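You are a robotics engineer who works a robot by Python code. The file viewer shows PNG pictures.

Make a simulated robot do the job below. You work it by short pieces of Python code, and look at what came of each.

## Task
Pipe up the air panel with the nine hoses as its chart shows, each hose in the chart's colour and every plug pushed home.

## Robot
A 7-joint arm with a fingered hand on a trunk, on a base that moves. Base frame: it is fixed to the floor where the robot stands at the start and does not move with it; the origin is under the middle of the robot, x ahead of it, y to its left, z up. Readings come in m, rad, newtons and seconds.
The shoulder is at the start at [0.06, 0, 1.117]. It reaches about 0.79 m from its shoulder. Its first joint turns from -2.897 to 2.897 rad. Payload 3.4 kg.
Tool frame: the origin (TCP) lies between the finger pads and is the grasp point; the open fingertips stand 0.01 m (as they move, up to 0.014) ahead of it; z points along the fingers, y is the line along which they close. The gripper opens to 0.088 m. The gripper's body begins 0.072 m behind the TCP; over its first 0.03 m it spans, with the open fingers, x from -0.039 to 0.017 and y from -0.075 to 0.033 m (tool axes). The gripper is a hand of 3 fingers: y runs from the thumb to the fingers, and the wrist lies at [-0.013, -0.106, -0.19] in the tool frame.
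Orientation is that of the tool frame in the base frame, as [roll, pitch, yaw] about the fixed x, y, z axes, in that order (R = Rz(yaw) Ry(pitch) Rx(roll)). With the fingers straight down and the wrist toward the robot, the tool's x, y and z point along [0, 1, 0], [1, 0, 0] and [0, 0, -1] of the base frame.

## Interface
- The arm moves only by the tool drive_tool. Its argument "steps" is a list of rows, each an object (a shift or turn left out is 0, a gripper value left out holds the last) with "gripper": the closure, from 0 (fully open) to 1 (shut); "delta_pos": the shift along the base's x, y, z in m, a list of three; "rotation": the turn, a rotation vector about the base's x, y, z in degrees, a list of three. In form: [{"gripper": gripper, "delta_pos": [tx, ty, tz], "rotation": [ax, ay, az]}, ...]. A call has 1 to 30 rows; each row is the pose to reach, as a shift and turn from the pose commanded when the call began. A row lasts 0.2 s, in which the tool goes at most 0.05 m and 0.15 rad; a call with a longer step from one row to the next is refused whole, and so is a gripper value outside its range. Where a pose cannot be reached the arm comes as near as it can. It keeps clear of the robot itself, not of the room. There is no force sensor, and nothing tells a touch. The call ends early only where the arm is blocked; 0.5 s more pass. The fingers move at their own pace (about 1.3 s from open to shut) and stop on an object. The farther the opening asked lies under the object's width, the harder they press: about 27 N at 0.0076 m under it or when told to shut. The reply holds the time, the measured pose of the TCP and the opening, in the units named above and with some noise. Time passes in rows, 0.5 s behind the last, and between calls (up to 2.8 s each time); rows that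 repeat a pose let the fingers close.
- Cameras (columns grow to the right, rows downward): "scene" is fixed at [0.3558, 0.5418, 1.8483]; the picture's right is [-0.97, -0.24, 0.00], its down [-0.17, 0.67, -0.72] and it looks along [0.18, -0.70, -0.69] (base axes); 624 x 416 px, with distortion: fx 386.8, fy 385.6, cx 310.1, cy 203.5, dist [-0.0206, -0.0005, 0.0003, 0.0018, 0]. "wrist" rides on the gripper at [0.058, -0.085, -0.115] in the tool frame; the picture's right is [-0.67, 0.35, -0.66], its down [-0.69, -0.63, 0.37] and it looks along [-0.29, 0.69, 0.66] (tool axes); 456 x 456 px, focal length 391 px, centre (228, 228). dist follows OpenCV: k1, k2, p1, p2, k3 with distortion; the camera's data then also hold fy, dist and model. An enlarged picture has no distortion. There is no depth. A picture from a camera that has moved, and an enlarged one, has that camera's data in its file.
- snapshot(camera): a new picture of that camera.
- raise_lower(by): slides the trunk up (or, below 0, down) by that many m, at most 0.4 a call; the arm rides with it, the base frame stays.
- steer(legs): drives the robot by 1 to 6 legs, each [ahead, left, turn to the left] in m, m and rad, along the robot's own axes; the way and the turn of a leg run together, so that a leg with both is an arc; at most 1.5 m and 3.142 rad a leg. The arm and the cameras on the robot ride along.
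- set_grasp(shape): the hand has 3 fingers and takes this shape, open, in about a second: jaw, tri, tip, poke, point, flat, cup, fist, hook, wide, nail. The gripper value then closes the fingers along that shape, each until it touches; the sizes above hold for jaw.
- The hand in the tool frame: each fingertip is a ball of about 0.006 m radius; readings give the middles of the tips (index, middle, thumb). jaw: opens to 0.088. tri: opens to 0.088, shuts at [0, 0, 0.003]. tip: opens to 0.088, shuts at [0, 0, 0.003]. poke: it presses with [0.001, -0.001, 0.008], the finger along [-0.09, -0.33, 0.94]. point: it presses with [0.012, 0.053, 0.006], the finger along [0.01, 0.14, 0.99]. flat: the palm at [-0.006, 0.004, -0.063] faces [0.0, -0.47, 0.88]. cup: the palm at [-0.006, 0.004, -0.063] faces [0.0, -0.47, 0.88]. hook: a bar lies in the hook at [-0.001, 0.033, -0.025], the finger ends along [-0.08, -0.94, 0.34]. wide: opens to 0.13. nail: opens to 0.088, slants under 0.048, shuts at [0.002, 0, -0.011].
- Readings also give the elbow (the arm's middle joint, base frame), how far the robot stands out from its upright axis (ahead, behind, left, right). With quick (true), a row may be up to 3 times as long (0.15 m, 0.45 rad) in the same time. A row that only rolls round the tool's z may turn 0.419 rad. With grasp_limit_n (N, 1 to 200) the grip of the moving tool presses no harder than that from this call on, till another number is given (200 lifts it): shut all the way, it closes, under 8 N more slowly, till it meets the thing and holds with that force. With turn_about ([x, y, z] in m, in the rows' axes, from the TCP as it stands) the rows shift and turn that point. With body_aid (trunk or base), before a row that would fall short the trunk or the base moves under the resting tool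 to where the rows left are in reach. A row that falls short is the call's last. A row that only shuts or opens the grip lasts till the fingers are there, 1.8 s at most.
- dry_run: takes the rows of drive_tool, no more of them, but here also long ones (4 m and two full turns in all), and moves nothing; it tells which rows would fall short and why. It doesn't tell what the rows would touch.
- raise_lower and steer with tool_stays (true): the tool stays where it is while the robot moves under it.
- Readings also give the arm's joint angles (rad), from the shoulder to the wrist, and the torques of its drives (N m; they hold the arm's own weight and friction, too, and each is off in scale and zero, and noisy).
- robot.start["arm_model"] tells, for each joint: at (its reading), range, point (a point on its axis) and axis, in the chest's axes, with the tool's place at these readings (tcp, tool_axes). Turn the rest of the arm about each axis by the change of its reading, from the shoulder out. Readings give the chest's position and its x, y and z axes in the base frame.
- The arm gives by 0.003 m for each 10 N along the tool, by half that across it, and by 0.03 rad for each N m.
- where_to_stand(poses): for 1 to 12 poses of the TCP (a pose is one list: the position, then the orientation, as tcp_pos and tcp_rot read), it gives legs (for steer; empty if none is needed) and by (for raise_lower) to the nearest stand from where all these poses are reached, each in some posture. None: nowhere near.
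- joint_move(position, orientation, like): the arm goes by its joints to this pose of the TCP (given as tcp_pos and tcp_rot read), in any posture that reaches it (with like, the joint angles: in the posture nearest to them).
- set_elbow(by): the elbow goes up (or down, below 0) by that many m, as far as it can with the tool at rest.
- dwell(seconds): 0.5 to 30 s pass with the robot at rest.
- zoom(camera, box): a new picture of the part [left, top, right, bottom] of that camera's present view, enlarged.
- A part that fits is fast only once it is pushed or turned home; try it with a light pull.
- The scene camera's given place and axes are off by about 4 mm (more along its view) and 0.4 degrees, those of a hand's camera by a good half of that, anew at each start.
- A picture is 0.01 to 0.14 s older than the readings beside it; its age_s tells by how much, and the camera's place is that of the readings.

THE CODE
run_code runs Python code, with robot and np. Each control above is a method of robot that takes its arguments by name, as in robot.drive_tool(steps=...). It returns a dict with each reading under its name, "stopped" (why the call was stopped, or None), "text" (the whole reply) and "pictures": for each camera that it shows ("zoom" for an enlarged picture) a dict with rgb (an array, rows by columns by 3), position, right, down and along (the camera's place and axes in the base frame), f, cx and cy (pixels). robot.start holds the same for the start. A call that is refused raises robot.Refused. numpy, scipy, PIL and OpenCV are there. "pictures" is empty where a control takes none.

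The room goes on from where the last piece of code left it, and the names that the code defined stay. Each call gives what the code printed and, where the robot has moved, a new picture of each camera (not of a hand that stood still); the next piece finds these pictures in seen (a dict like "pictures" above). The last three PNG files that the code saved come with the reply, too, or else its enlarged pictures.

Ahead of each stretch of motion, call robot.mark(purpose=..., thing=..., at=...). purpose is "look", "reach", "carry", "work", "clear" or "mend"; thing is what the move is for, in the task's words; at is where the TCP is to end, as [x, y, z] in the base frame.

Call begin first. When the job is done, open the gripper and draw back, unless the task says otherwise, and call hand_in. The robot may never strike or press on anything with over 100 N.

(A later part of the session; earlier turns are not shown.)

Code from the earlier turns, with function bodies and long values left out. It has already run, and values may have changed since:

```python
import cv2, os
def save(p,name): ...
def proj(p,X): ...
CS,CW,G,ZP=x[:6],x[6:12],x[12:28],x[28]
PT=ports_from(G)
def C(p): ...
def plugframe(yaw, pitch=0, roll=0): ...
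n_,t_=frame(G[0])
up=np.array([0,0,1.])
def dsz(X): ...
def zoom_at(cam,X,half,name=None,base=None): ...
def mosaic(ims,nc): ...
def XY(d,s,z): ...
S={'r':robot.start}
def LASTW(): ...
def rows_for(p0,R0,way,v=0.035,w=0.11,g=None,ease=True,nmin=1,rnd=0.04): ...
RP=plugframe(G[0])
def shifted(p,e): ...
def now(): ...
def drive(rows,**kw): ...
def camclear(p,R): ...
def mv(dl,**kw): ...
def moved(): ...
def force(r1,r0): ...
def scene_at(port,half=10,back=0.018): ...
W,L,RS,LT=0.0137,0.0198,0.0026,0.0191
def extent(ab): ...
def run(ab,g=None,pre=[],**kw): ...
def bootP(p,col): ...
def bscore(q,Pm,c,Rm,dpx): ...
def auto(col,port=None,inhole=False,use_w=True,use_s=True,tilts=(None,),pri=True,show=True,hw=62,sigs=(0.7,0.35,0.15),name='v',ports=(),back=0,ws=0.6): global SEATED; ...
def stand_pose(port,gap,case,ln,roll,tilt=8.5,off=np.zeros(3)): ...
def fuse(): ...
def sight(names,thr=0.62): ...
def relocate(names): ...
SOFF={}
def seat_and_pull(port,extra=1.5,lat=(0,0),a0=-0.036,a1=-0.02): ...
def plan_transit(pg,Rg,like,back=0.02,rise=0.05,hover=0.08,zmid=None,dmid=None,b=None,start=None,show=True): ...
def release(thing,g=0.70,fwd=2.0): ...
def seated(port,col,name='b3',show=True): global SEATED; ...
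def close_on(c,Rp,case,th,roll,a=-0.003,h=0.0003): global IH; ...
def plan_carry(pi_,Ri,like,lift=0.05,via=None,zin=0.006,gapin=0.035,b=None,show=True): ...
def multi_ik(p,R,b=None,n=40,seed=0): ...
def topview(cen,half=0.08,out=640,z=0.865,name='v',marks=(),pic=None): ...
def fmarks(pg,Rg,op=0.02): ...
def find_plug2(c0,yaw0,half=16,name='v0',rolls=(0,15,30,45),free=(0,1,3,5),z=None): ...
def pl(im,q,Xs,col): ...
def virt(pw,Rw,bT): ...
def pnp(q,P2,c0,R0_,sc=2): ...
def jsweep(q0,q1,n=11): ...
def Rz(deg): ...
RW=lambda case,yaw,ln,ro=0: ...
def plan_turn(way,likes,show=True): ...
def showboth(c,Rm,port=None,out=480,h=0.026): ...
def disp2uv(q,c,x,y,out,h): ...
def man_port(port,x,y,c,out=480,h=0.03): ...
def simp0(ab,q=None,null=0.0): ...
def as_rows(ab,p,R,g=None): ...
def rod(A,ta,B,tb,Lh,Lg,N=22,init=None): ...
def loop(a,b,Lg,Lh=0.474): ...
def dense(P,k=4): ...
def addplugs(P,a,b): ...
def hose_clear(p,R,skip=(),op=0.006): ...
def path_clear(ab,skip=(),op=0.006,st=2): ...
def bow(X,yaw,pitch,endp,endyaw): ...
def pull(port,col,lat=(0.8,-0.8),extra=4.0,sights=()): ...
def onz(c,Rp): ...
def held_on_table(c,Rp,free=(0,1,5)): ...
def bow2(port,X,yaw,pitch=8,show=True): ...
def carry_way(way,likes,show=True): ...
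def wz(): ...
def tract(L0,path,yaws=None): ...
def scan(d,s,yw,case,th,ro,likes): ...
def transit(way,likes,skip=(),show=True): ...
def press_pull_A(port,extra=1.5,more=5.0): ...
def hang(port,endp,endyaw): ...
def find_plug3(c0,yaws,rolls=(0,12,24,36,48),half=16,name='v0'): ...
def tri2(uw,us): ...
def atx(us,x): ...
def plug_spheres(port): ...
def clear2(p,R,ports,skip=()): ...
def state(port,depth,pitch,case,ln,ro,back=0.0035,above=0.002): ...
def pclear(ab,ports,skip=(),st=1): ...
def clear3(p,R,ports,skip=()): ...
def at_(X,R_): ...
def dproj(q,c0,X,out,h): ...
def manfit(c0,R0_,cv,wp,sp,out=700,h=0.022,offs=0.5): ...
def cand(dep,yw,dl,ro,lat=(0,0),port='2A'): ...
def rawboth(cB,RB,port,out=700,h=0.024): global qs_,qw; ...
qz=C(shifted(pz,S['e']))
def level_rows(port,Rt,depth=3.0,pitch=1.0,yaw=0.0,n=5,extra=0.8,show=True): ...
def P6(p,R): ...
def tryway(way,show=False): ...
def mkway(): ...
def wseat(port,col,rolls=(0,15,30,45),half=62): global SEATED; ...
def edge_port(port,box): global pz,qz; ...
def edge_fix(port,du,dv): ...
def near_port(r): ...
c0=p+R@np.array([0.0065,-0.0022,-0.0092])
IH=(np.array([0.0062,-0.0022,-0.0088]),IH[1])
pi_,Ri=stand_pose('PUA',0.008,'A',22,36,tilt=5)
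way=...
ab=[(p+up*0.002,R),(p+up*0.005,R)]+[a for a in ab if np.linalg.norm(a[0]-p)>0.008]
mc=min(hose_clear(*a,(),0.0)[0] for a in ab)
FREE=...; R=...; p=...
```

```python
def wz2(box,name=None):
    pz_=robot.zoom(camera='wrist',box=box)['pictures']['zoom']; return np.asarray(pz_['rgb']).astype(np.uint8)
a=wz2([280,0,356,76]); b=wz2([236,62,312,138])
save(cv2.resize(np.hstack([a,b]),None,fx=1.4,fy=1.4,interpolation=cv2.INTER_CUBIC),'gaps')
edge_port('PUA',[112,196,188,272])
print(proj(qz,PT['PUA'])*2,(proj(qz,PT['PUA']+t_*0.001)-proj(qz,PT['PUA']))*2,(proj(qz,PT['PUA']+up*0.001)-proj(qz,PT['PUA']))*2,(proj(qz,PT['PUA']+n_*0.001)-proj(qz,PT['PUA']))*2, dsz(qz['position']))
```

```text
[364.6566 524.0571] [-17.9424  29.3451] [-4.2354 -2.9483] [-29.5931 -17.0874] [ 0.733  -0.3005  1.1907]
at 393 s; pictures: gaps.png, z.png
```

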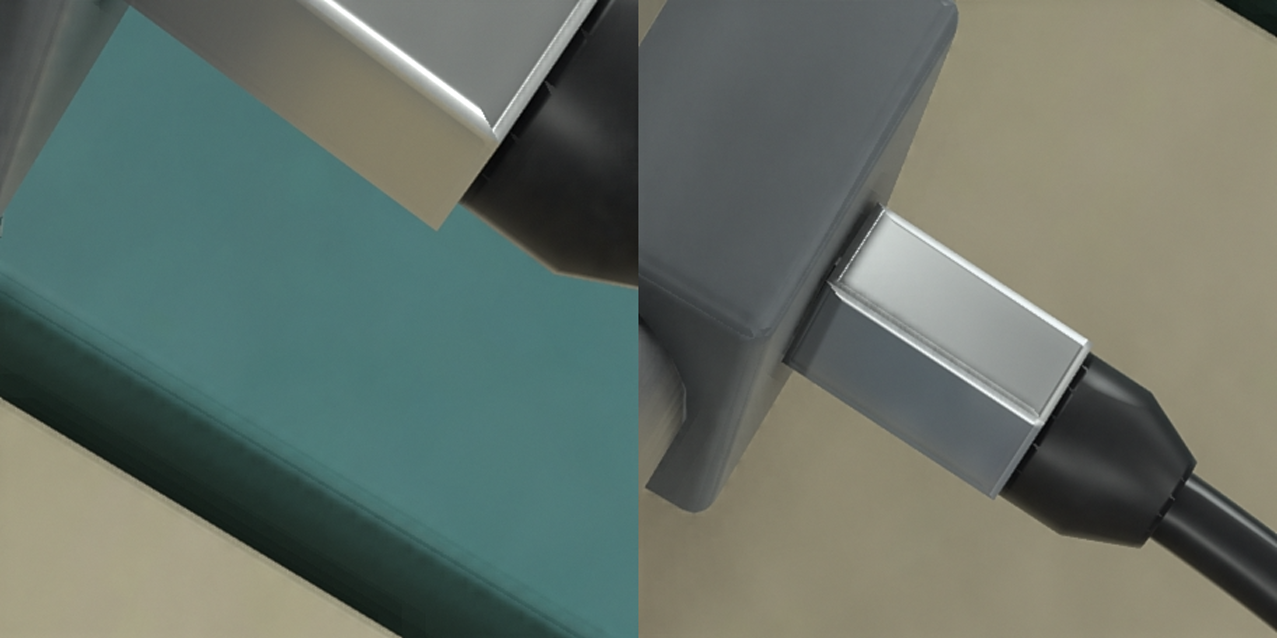

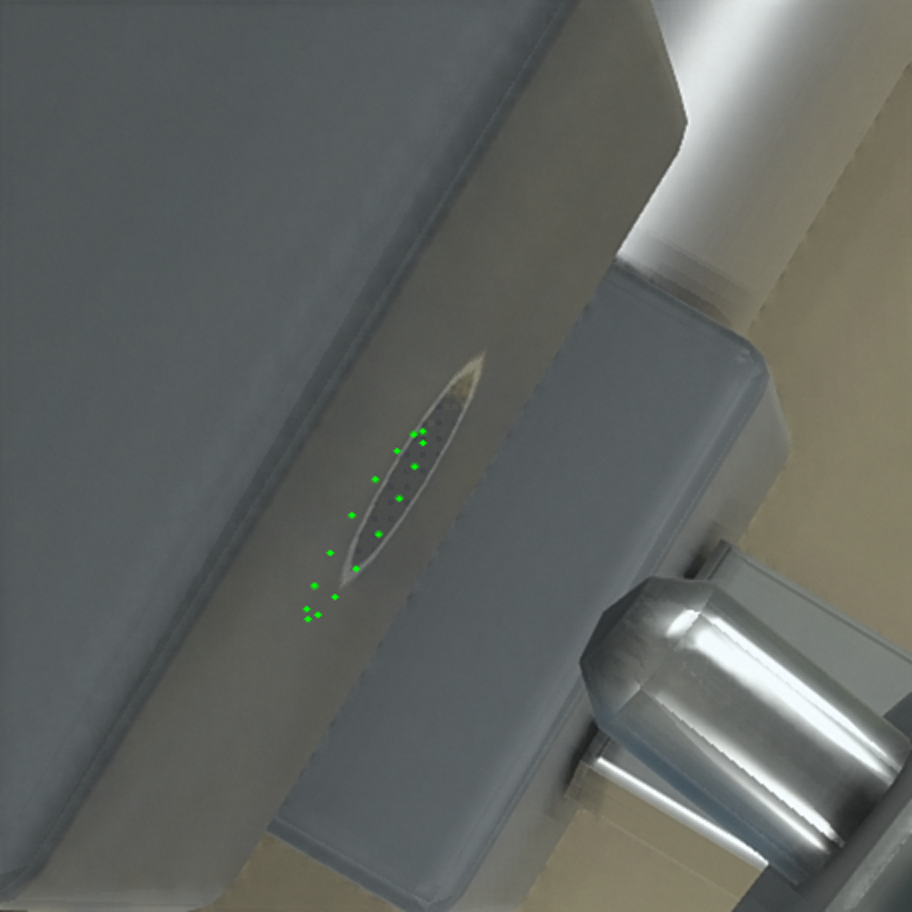

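```python
edge_fix('PUA',47,-54)
res_=auto('blue','PUA',tilts=((9,0,0),(11,0,3),(7,0,-3)),sigs=(0.5,0.25,0.12))
p,R=now(); cB,RB=p+R@IH[0],R@IH[1]; rawboth(cB,RB,'PUA',out=700,h=0.032)
```

```text
stand shift [ 0.5  1.3 -0. ] [-1.   1.2  1.1  1.6 -0.   0.7 -0.3  0.1  0.6  2.3  0. ]
0.49 [-7.  10.2 66.4]; 0.49 [-7.  10.2 66.3]; 0.48 [-6.7 14.7 65.8]; plug [ 0.7281 -0.2989  1.0478] ypr [-7.  10.2 66.4] | in hand [  7.5  -1.7 -10.3] tilt 9.3 skew -0.3
score 0.49 tip - port [-7.4  0.8  0.1] scene off [-0.3 -0.4  0.2] lean 21.7
at 393 s; pictures: v.png, raw.png
```

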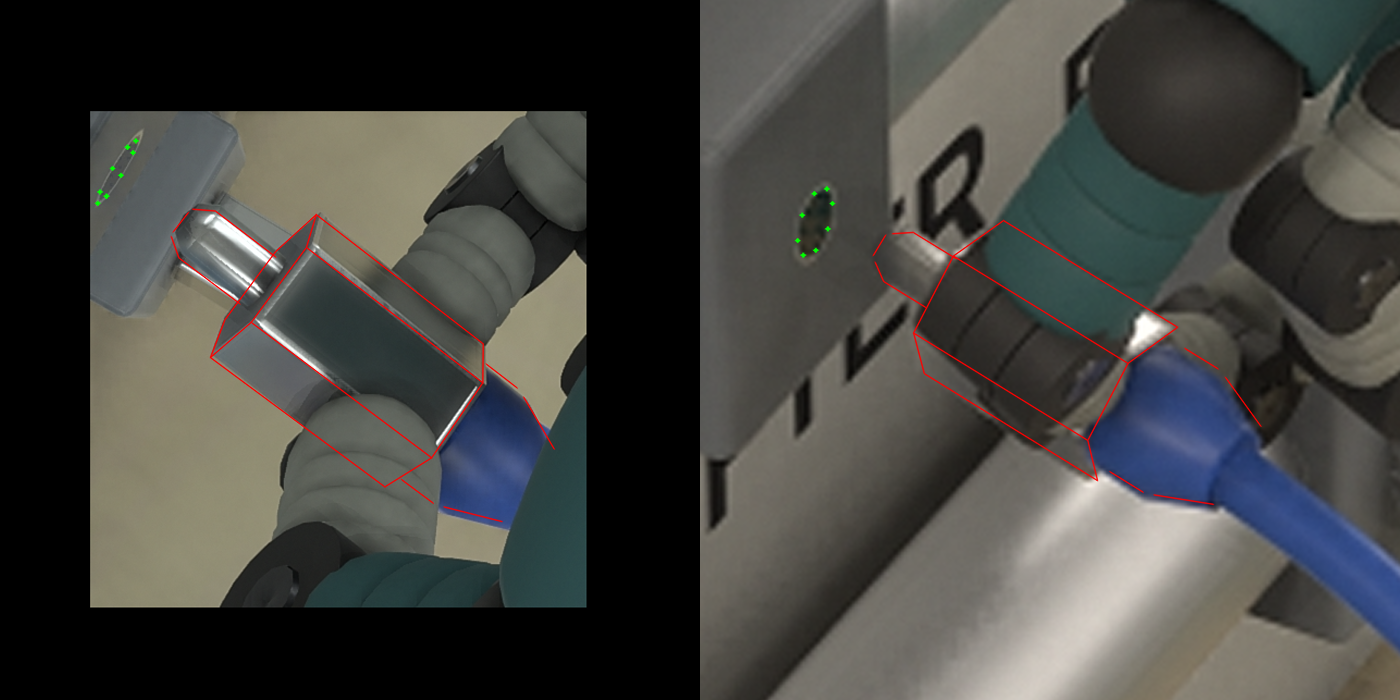

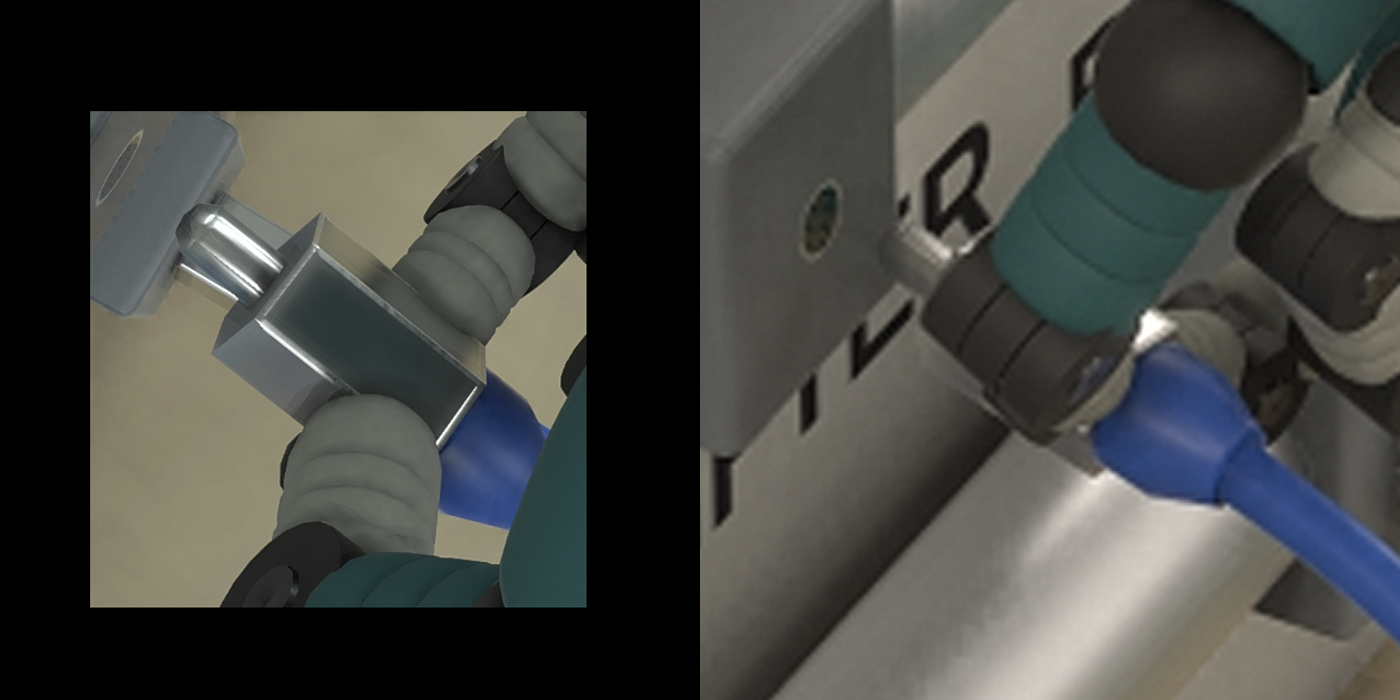

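```python
robot.mark(purpose='work',thing='push blue hose plug into PUSHER A',at=[float(a) for a in p+n_*0.012])
r=mv([(2.5,-1.0,0),(6.0,-1.1,0),(9.3,-1.1,0.2),(11.5,-1.8,1.4),(12.4,-3.0,3.2),(12.6,-3.7,4.2)])
moved(); print(force(r,FREE),r['fingertips'])
relocate([]); res_=auto('blue','PUA',inhole=True,tilts=((20,0,0),(14,0,0)),pri=False)
p,R=now(); cB,RB=p+R@IH[0],R@IH[1]; showboth(cB,RB,'PUA',out=600,h=0.028)
```

```text
t 394.8 stopped None tcp dsz [ 0.7372 -0.2973  1.0387] open 0.0047 q [-0.185, 0.899, -0.668, 0.969, 0.572, 1.121, 1.422] tq [0.32, -15.95, -3.19, -7.96, 0.6, -2.06, 0.15]
moved fk [12.6 -2.9  2.1] tcp [12.4 -2.2  1.9]
[ 6.9 -0.9  5. ] [[0.0034, 0.0078, -0.0103], [-0.0068, -0.002, -0.0492], [0.0018, -0.0116, -0.0123]]

stand shift [-0.   0.  -0.3] [-0.1  0.  -0.5  0.   0.   0.   0.1 -0.   0.5]
plug [ 0.7394 -0.3009  1.0509] ypr [-3.   0.6 83.8] | in hand [  6.3  -4.  -10. ] tilt 19.5 skew 1.9
score 0.44 tip - port [ 4.3  0.2 -0.2] scene off [-0.7 -0.3 -0. ] lean 21.7
at 395 s; pictures: scene, wrist, v.png
```

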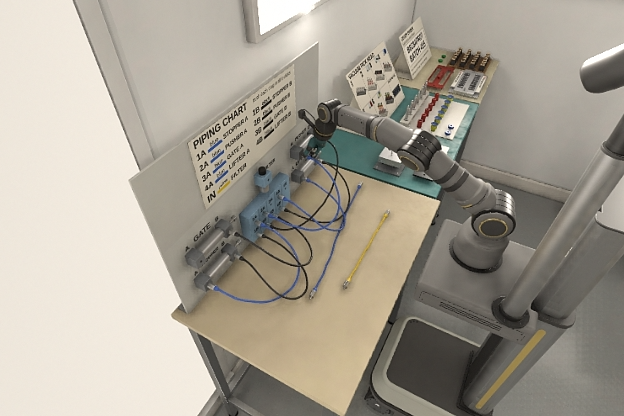

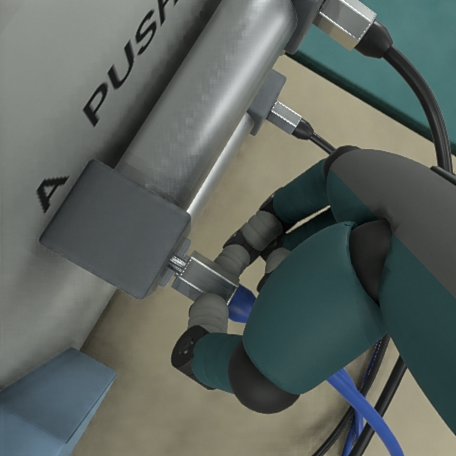

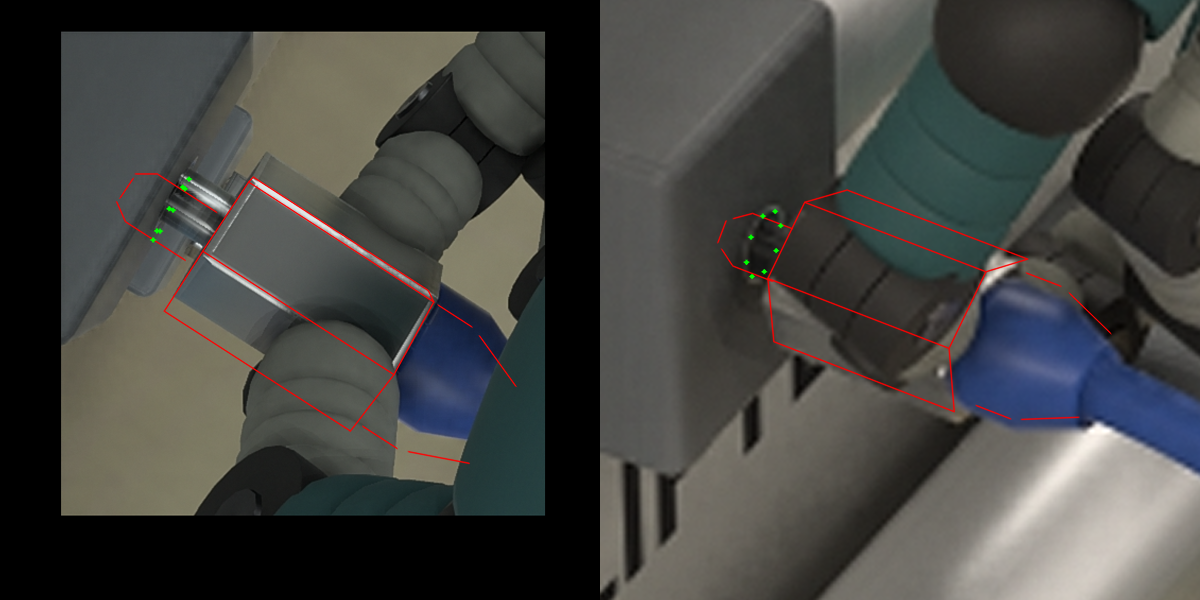

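```python
r=mv([(1.5,0.2,-0.3),(4.0,0.3,-0.7),(6.5,0.3,-0.9),(9.0,0.3,-1.0),(11.0,0.3,-1.0),(11.0,0.3,-1.0)])
moved(); print(force(r,FREE),r['fingertips']); fuse()
def gapview(ports,half=30,name='gaps',sc=1.0):
    ims=[]
    for k in ports:
        u,v=proj(C(LASTW()),PT[k]-n_*0.006); print(k,round(u),round(v),'camera d',round(dsz(C(LASTW())['position'])[0],4),'dist',round(np.linalg.norm(C(LASTW())['position']-PT[k]),3))
        ims.append(np.asarray(zoom_at('wrist',PT[k]-n_*0.006,half)['rgb']).astype(np.uint8))
    save(cv2.resize(np.hstack(ims),None,fx=sc,fy=sc,interpolation=cv2.INTER_CUBIC),name)
gapview(['PUA','PUB','LIB'],half=38)
```

```text
t 396.3 stopped None tcp dsz [ 0.7437 -0.2984  1.0407] open 0.0048 q [-0.154, 0.948, -0.661, 0.876, 0.578, 1.154, 1.445] tq [-1.13, -15.92, -1.91, -9.32, 1.29, -3.35, 0.32]
moved fk [ 9.5 -0.6 -0.2] tcp [ 6.5 -1.1  2. ]
[14.8  0.7  3.5] [[0.0034, 0.0078, -0.0103], [-0.0068, -0.002, -0.0492], [-0.0005, -0.0118, -0.0121]]
PUA 199 285 camera d 0.7524 dist 0.143
PUB 347 25 camera d 0.7524 dist 0.185
LIB 285 123 camera d 0.7524 dist 0.275
at 396 s; pictures: scene, wrist, gaps.png
```

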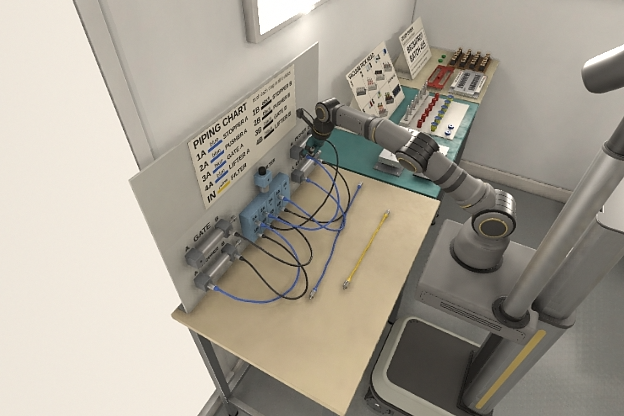

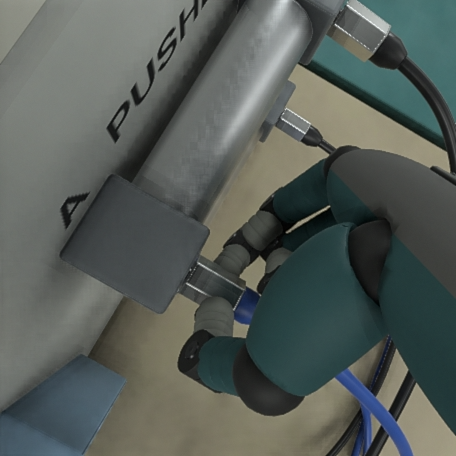

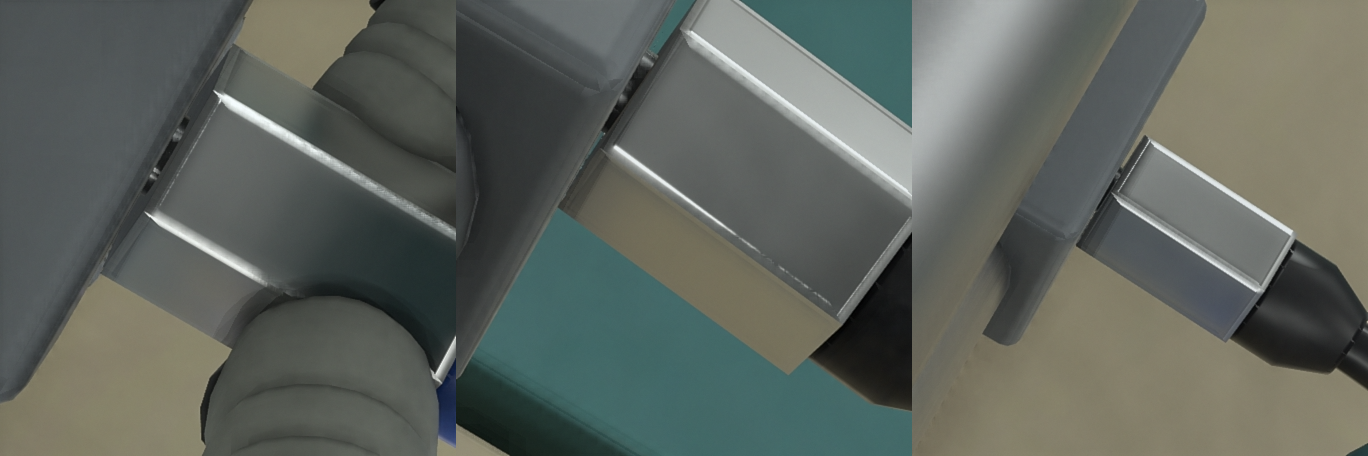

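```python
def gapimg(k,half=38,mm=9,out=450):
    """the gap seen from the hand camera, turned so that the port's axis runs to the right; ticks are 1 mm"""
    pz_=shifted(zoom_at('wrist',PT[k]-n_*0.002,half),S['e']); q=C(pz_); v=PT[k]-q['position']; v/=np.linalg.norm(v); w_=np.cross(n_,v); w_/=np.linalg.norm(w_)
    g=np.linspace(-mm,mm,out)/1000; Xs=PT[k]+(-n_)[None,None]*g[None,:,None]+w_[None,None]*g[:,None,None]
    uv=proj(q,Xs.reshape(-1,3)).reshape(out,out,2).astype(np.float32)
    im=cv2.remap(np.asarray(pz_['rgb']).astype(np.uint8),uv[...,0],uv[...,1],cv2.INTER_CUBIC)
    im=(255*(im/255.)**0.7).astype(np.uint8)
    for i in range(-mm,mm+1): x=int(out/2+i*out/2/mm); cv2.line(im,(x,0),(x,12 if i else 24),(255,0,0),1)
    cv2.putText(im,k,(5,out-10),0,0.7,(255,255,0),2); return im
g1=gapimg('PUA'); gB=gapimg('PUB'); gL=gapimg('LIB')
r=mv([(1.8,0,0),(3.6,0,0),(4.5,0,0),(4.5,0,0)]); moved(); print(force(r,FREE),r['fingertips']); fuse()
g2=gapimg('PUA')
save(mosaic([g1,g2,gB,gL],2),'gaps')
```

```text
t 397.1 stopped None tcp dsz [ 0.7483 -0.2976  1.0392] open 0.0054 q [-0.143, 0.969, -0.66, 0.838, 0.581, 1.166, 1.457] tq [-1.97, -14.46, -1.39, -8.34, 1.23, -3.38, 0.29]
moved fk [ 4.   0.1 -0.5] tcp [ 4.6  0.8 -1.5]
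[16.   1.4  0.4] [[0.0034, 0.0078, -0.0103], [-0.0068, -0.002, -0.0492], [-0.0009, -0.0122, -0.0129]]
at 397 s; pictures: scene, wrist, gaps.png
```

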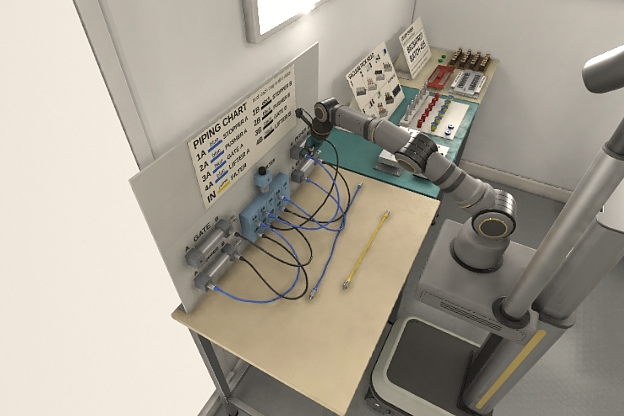

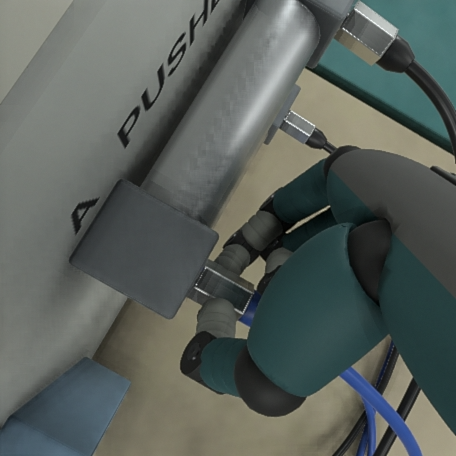

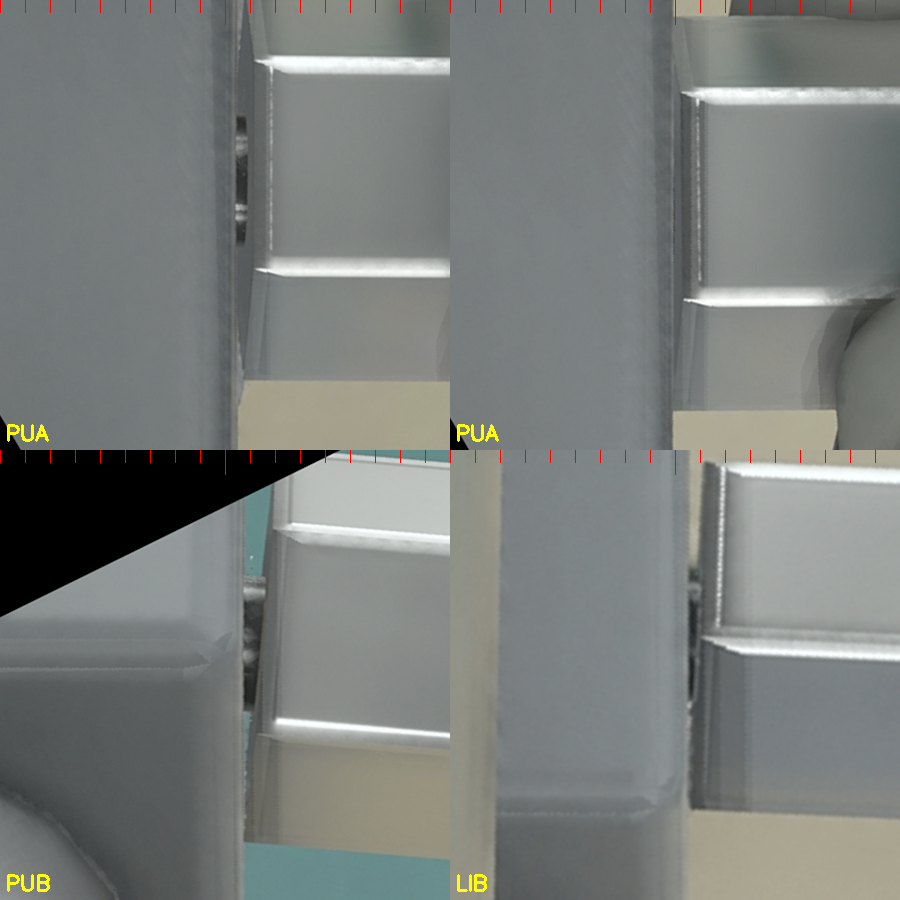

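```python
robot.mark(purpose='work',thing='light pull on blue hose plug in PUSHER A',at=[float(a) for a in now()[0]-n_*0.007])
r=mv([(-4,0,0),(-8.5,0,0),(-12,0,0),(-13,0,0)]); moved(); print(force(r,FREE),r['fingertips']); fuse()
g3=gapimg('PUA'); print(dsz(C(LASTW())['position']))
save(mosaic([g2,g3],2),'gaps')
```

```text
t 398.2 stopped None tcp dsz [ 0.7438 -0.2983  1.0389] open 0.005 q [-0.171, 0.92, -0.663, 0.927, 0.572, 1.127, 1.431] tq [-0.61, -13.45, -2.08, -3.71, -0.19, 1.09, -0.24]
moved fk [-7.  -0.1  1.7] tcp [-4.6 -0.7 -0.3]
[-7.9  1.7  1.8] [[0.0034, 0.0078, -0.0103], [-0.0068, -0.002, -0.0492], [0.0008, -0.012, -0.0124]]
[ 0.7531 -0.3025  1.1934]
at 398 s; pictures: scene, wrist, gaps.png
```

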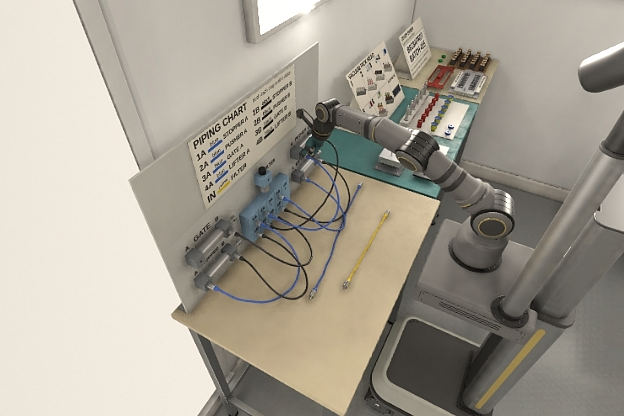

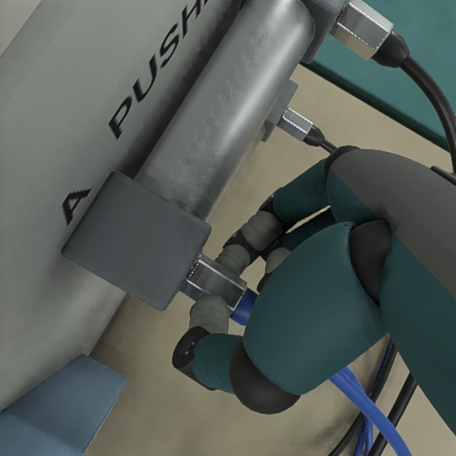

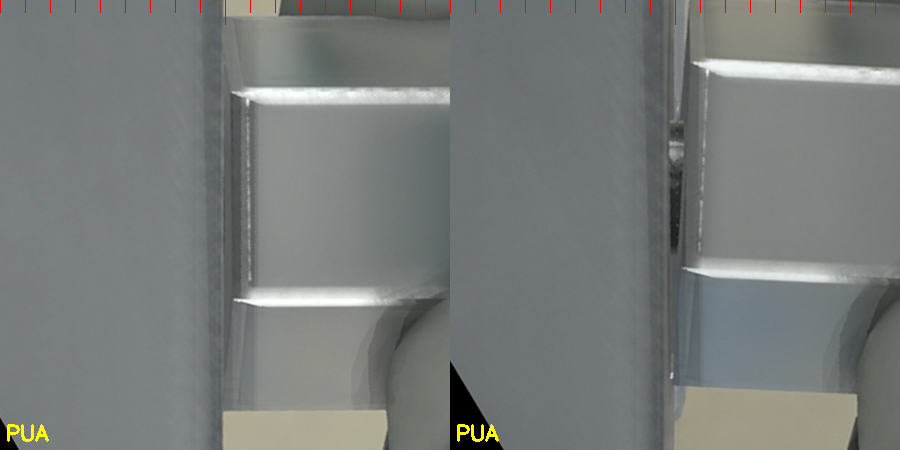

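```python
r=mv([(-1.6,0,0),(-3.2,0,0)]); moved(); print(force(r,FREE),r['fingertips']); fuse()
g4=gapimg('PUA'); print(dsz(C(LASTW())['position']))
save(mosaic([g3,g4],2),'gaps')
```

```text
t 399.2 stopped None tcp dsz [ 0.7416 -0.2966  1.0385] open 0.0049 q [-0.18, 0.904, -0.663, 0.956, 0.571, 1.119, 1.424] tq [-0.39, -13.04, -2.37, -2.44, -0.53, 1.56, -0.27]
moved fk [-3.7  1.1  0. ] tcp [-2.2  1.7 -0.4]
[-10.5   1.2   0.8] [[0.0034, 0.0078, -0.0103], [-0.0068, -0.002, -0.0492], [0.0029, -0.0109, -0.0118]]
[ 0.7504 -0.3014  1.1935]
at 399 s; pictures: scene, wrist, gaps.png
```

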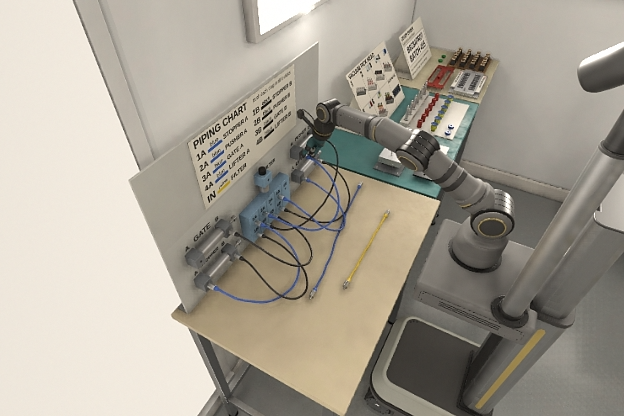

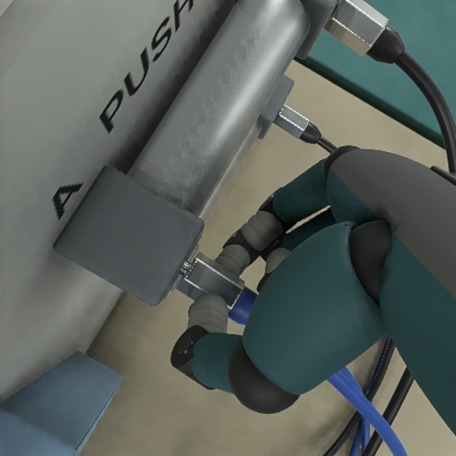

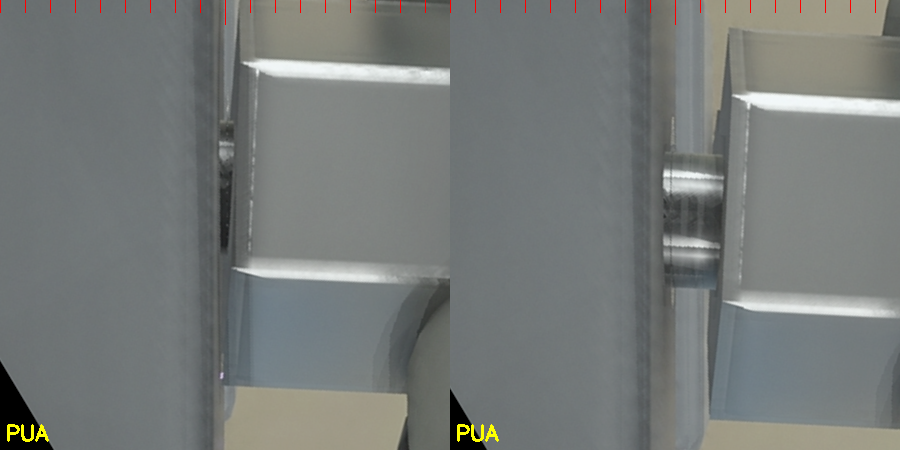

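```python
robot.mark(purpose='work',thing='push blue hose plug home in PUSHER A',at=[float(a) for a in now()[0]+n_*0.007])
r=mv([(3.5,-0.3,0),(8,-0.6,0),(12,-0.8,0),(15,-0.8,0),(16.2,-0.8,0),(16.2,-0.8,0)]); moved(); print(force(r,FREE),r['fingertips']); fuse()
g5=gapimg('PUA'); print(dsz(C(LASTW())['position']))
p,R=now(); robot.mark(purpose='clear',thing='blue hose plug in PUSHER A',at=[float(a) for a in p-n_*0.005])
rows=[{'delta_pos':(XY(*a)/1000).tolist()} for a in [(-4,0,0),(-8.0,0,0)]]+[{'delta_pos':(XY(-8.0,0,0)/1000).tolist(),'gripper':0.72}]
r=drive(rows); print(force(r,FREE)); fuse(); print(dsz(C(LASTW())['position']))
g6=gapimg('PUA'); save(mosaic([g5,g6,gapimg('PUB'),gapimg('LIB')],2),'gaps')
```

```text
t 400.6 stopped None tcp dsz [ 0.7496 -0.299   1.039 ] open 0.0049 q [-0.129, 0.979, -0.653, 0.817, 0.579, 1.175, 1.459] tq [-1.69, -17.13, -1.81, -9.29, 1.34, -3.46, 0.23]
moved fk [11.4 -3.5 -2.2] tcp [ 8.1 -2.4  0.5]
[14.7  1.3  4.5] [[0.0034, 0.0078, -0.0103], [-0.0068, -0.002, -0.0492], [-0.0052, -0.0097, -0.0133]]
[ 0.7588 -0.3059  1.1926]
t 402.2 stopped None tcp dsz [ 0.7458 -0.2978  1.0379] open 0.0258 q [-0.152, 0.942, -0.654, 0.883, 0.574, 1.145, 1.44] tq [-0.19, -13.86, -2.29, -4.52, 0.03, -0.21, -0.06]
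[-1.3  0.4  1. ]
[ 0.754  -0.3054  1.1926]
at 402 s; pictures: scene, wrist, gaps.png
```

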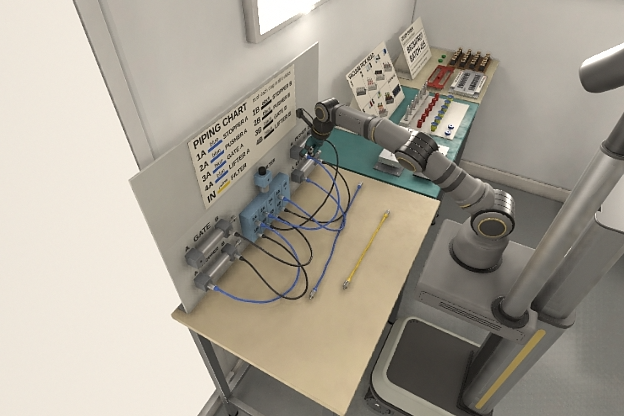

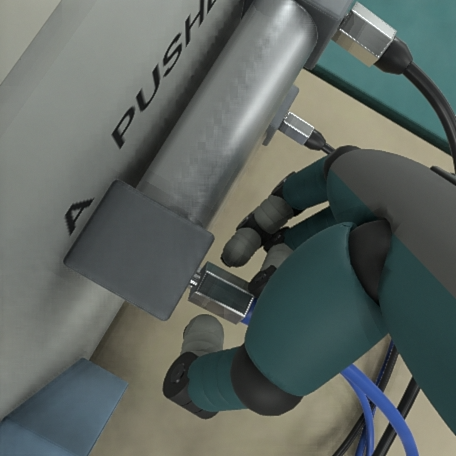

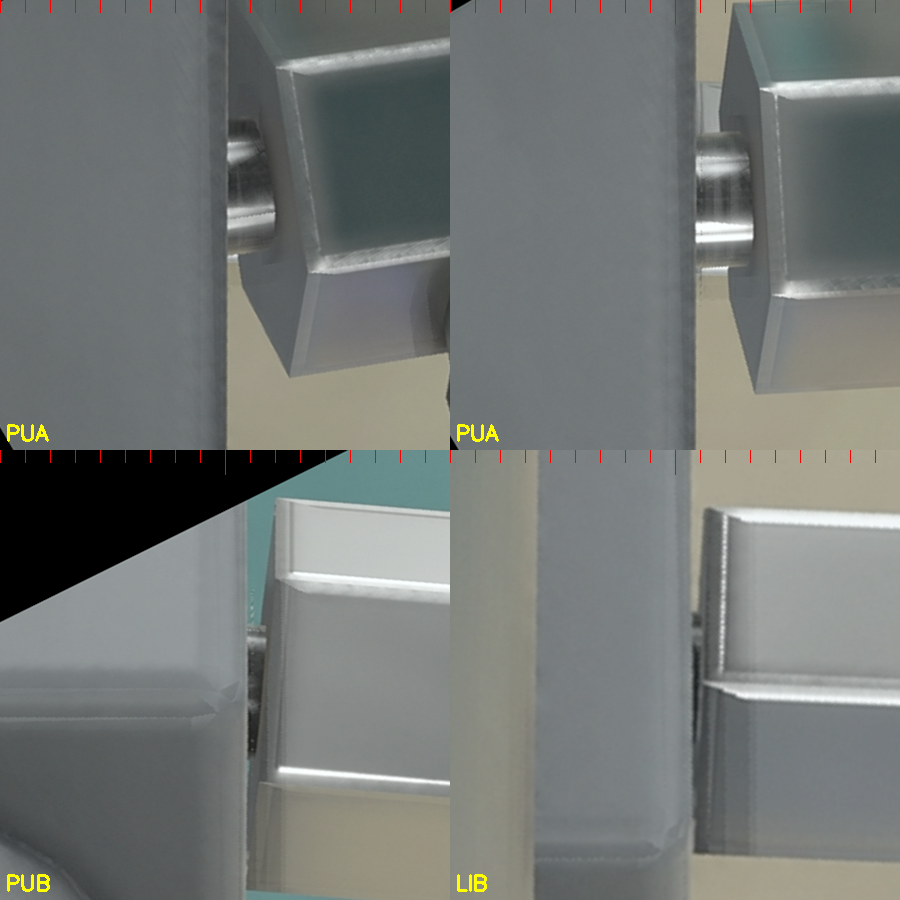

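```python
p,R=now(); Rm=RP@plugframe(np.radians(3),np.radians(12),np.radians(20)); c_=PT['PUA']+Rm[:,0]*(0.007-LT); IH=(R.T@(c_-p),R.T@Rm)
a_=IH[1][:,0]; t0=np.degrees(np.arctan2(a_[2],abs(a_[0]))); s0=np.degrees(np.arcsin(a_[1]))
res_=auto('blue','PUA',inhole=True,pri=False,back=0,name='v1',tilts=((t0,s0,0),(t0,s0,15),(t0,s0,-15),(t0,s0,30)))
p,R=now(); cB,RB=p+R@IH[0],R@IH[1]; showboth(cB,RB,'PUA',out=600,h=0.028)
tips=p+np.array(S['r']['fingertips'])[[0,2]]@R.T; print(np.round((tips-cB)@RP*1000,1))
```

```text
0.39 [-0.2  6.1 27.9]; 0.39 [-0.2  6.  27.9]; 0.47 [ 3.5 11.1  4.6]; 0.47 [ 3.5 11.1 64.7]; plug [ 0.742  -0.3038  1.0493] ypr [ 3.5 11.1  4.6] | in hand [  0.9  -2.2 -12.5] tilt 14.8 skew -9.3
score 0.47 tip - port [ 7.2 -0.1  1.7] scene off [ 0.8  0.5 -0.1] lean 21.8
[[  2.3 -15.9 -14.4]
 [ -0.3  15.3   9. ]]
at 402 s; pictures: v1.png, v.png
```

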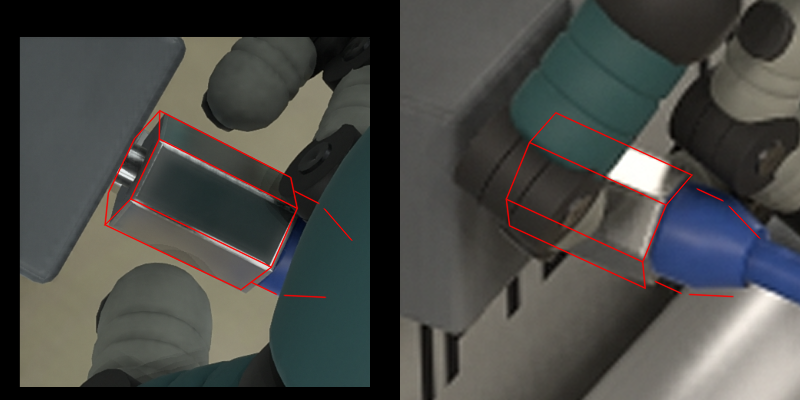

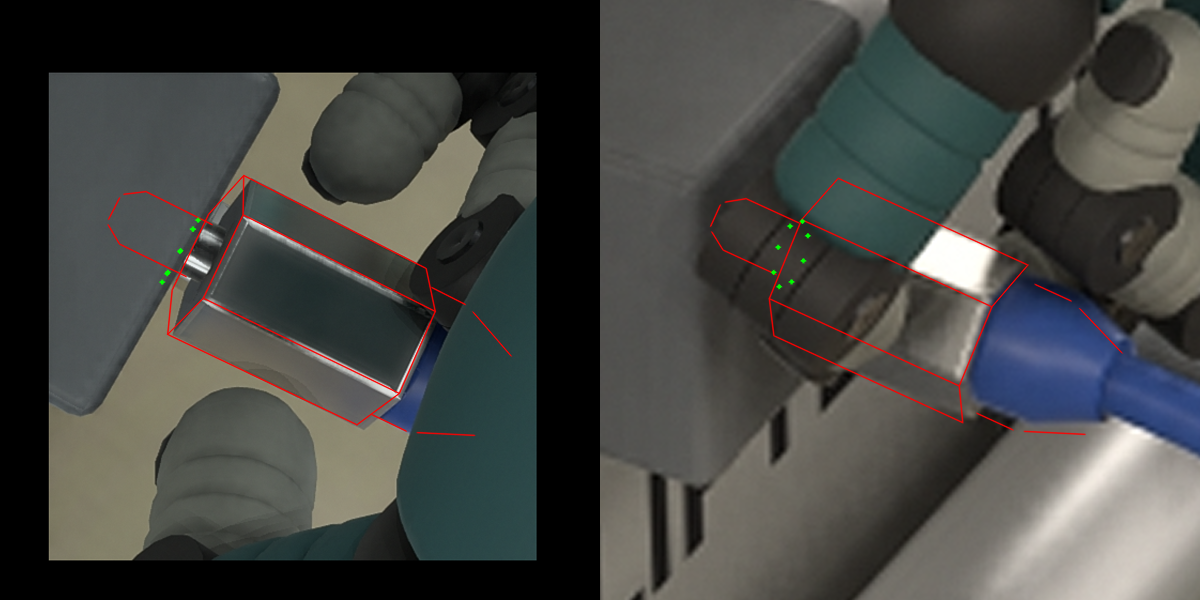

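```python
p,R=now(); cP,RPl=p+R@IH[0],R@IH[1]; FREE=S['r']
dp=R@(IH[0]-np.array([0.0070,-0.0022,-0.0092])); print(dsz(dp)*1000)
robot.mark(purpose='mend',thing='blue hose plug in PUSHER A, pinch again to press it home',at=[float(a) for a in p+dp])
rows=[{'delta_pos':(dp*0.7).tolist(),'gripper':0.76},{'delta_pos':(dp*1.08).tolist(),'gripper':0.78},{'delta_pos':(dp*1.08).tolist(),'gripper':1.0}]
rows+=[{'delta_pos':(dp*1.08+XY(*a)/1000).tolist()} for a in [(0.8,0.5,2.2),(2.0,0.9,4.0),(3.0,1.0,4.4)]]
r=drive(rows,grasp_limit_n=27); print(r['fingertips'],force(r,FREE)); moved(); fuse()
p,R=now(); Rm=RP@plugframe(np.radians(0),np.radians(3),np.radians(5)); c_=PT['PUA']+Rm[:,0]*(0.0073-LT); IH=(R.T@(c_-p),R.T@Rm)
res_=auto('blue','PUA',inhole=True,pri=False,back=0,name='v1')
p,R=now(); tips=p+np.array(S['r']['fingertips'])[[0,2]]@R.T; print(np.round((tips-p-R@IH[0])@RP*1000,1))
save(gapimg('PUA'),'gaps')
```

```text
[-6.9097 -0.5176  0.6513]
t 404.3 stopped None tcp dsz [ 0.7408 -0.2981  1.0449] open 0.0095 q [-0.169, 0.911, -0.66, 0.929, 0.564, 1.141, 1.435] tq [-0.6, -15.33, -2.43, -7.35, 0.57, -1.42, 0.13]
[[0.002, 0.0114, -0.0108], [-0.0072, -0.0021, -0.0487], [0.0023, -0.0116, -0.0126]] [5.8 0.2 3.2]
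moved fk [-6.8 -0.1  3.3] tcp [-5.  -0.4  7. ]
plug [ 0.7436 -0.3015  1.0494] ypr [ 0.7  9.6 23.6] | in hand [ 5.3 -0.2 -5. ] tilt 14.2 skew -6.3
score 0.39 tip - port [8.5 0.9 1.4] scene off [-0.  -0.2  0.2] lean 21.6
[[ -5.3 -11.8  -3.4]
 [ -5.6   5.8  11.6]]
at 404 s; pictures: scene, wrist, v1.png, gaps.png
```

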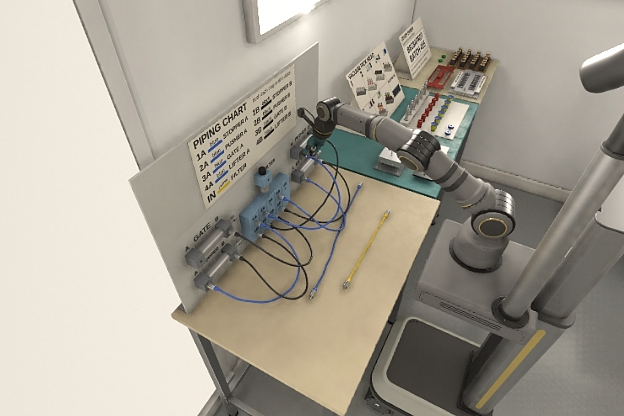

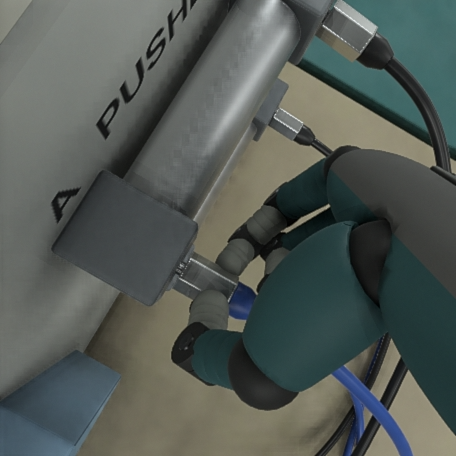

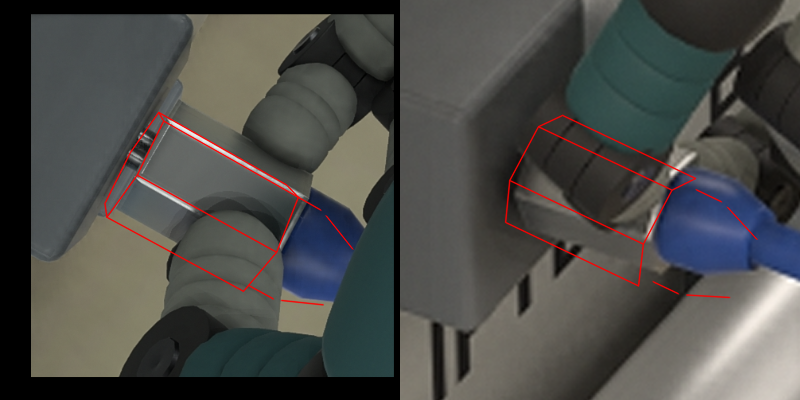

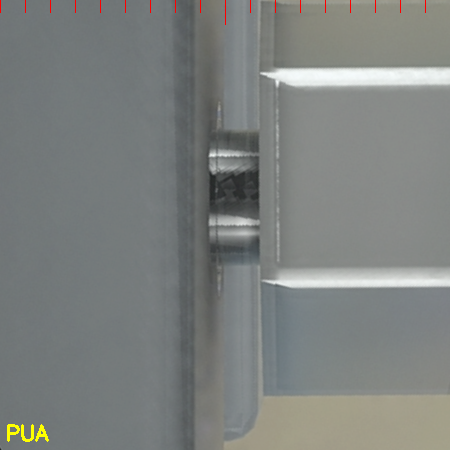

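```python
robot.mark(purpose='work',thing='push blue hose plug home in PUSHER A',at=[float(a) for a in now()[0]+n_*0.005])
r=mv([(2,0,-0.5),(4.5,0,-1.0),(7,0,-1.2),(8,0,-1.2),(8,0,-1.2)]); moved(); print(force(r,FREE),r['fingertips']); fuse()
g7=gapimg('PUA'); print(dsz(C(LASTW())['position']))
save(np.hstack([g7,cv2.resize(np.asarray(scene_at('PUA',10,0.014)['rgb']).astype(np.uint8),(678,450))]),'gaps')
```

```text
t 405.5 stopped None tcp dsz [ 0.7444 -0.2979  1.043 ] open 0.0094 q [-0.147, 0.948, -0.654, 0.855, 0.567, 1.169, 1.454] tq [-1.26, -15.7, -1.92, -8.7, 1.12, -2.85, 0.26]
moved fk [7.1 1.1 0.7] tcp [ 3.6  0.2 -1.9]
[13.5  0.6  2.6] [[0.002, 0.0104, -0.0102], [-0.0072, -0.0021, -0.0487], [0.0, -0.011, -0.0121]]
[ 0.7541 -0.3049  1.1976]
at 405 s; pictures: scene, wrist, gaps.png
```

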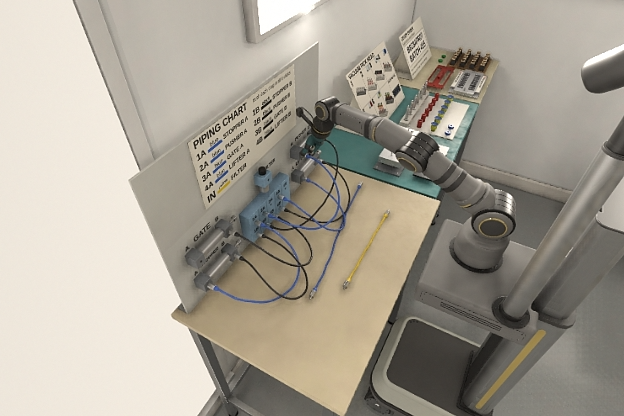

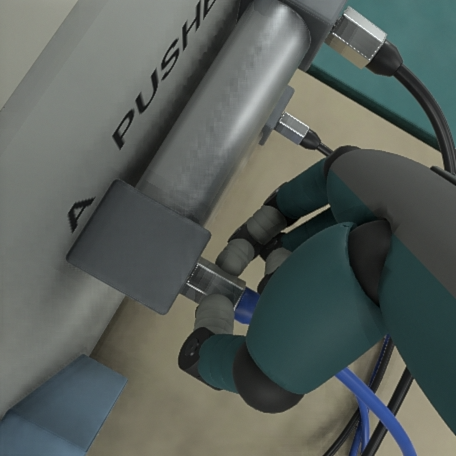

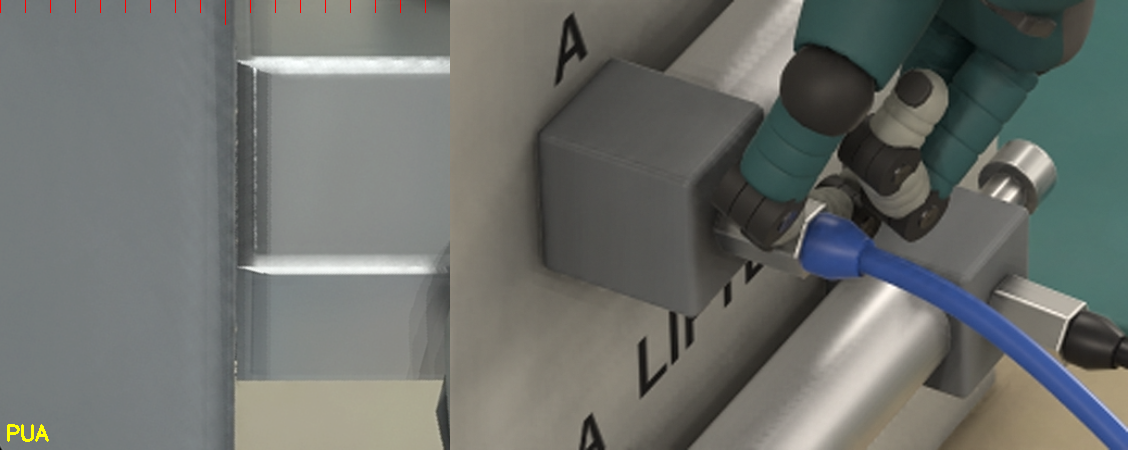

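```python
robot.mark(purpose='work',thing='light pull on blue hose plug in PUSHER A',at=[float(a) for a in now()[0]-n_*0.005])
r=mv([(-3.5,0,0),(-7.5,0,0),(-10.3,0,0)]); moved(); print(force(r,FREE),r['fingertips']); fuse()
g8=gapimg('PUA'); print(dsz(C(LASTW())['position']))
r=release('blue hose plug in PUSHER A',g=0.72,fwd=2.5); fuse(); print(dsz(C(LASTW())['position']))
g9=gapimg('PUA'); save(np.hstack([g7,g8,g9]),'gaps')
```

```text
t 406.4 stopped None tcp dsz [ 0.742  -0.2975  1.043 ] open 0.0093 q [-0.169, 0.908, -0.656, 0.932, 0.564, 1.131, 1.433] tq [-0.21, -13.08, -2.41, -3.39, -0.35, 0.75, -0.16]
moved fk [-5.2 -0.5  0.2] tcp [-2.4  0.4  0. ]
[-4.8  0.2 -0.4] [[0.0026, 0.0117, -0.0106], [-0.0072, -0.0021, -0.0487], [0.0015, -0.0122, -0.0116]]
[ 0.7516 -0.3032  1.198 ]
t 407.6 stopped None tcp dsz [ 0.7417 -0.2977  1.0422] open 0.0231 q [-0.168, 0.915, -0.656, 0.923, 0.564, 1.136, 1.436] tq [-0.1, -13.28, -2.45, -4.62, -0.01, -0.23, -0.02]
[ 0.7513 -0.3032  1.1978]
at 408 s; pictures: scene, wrist, gaps.png
```

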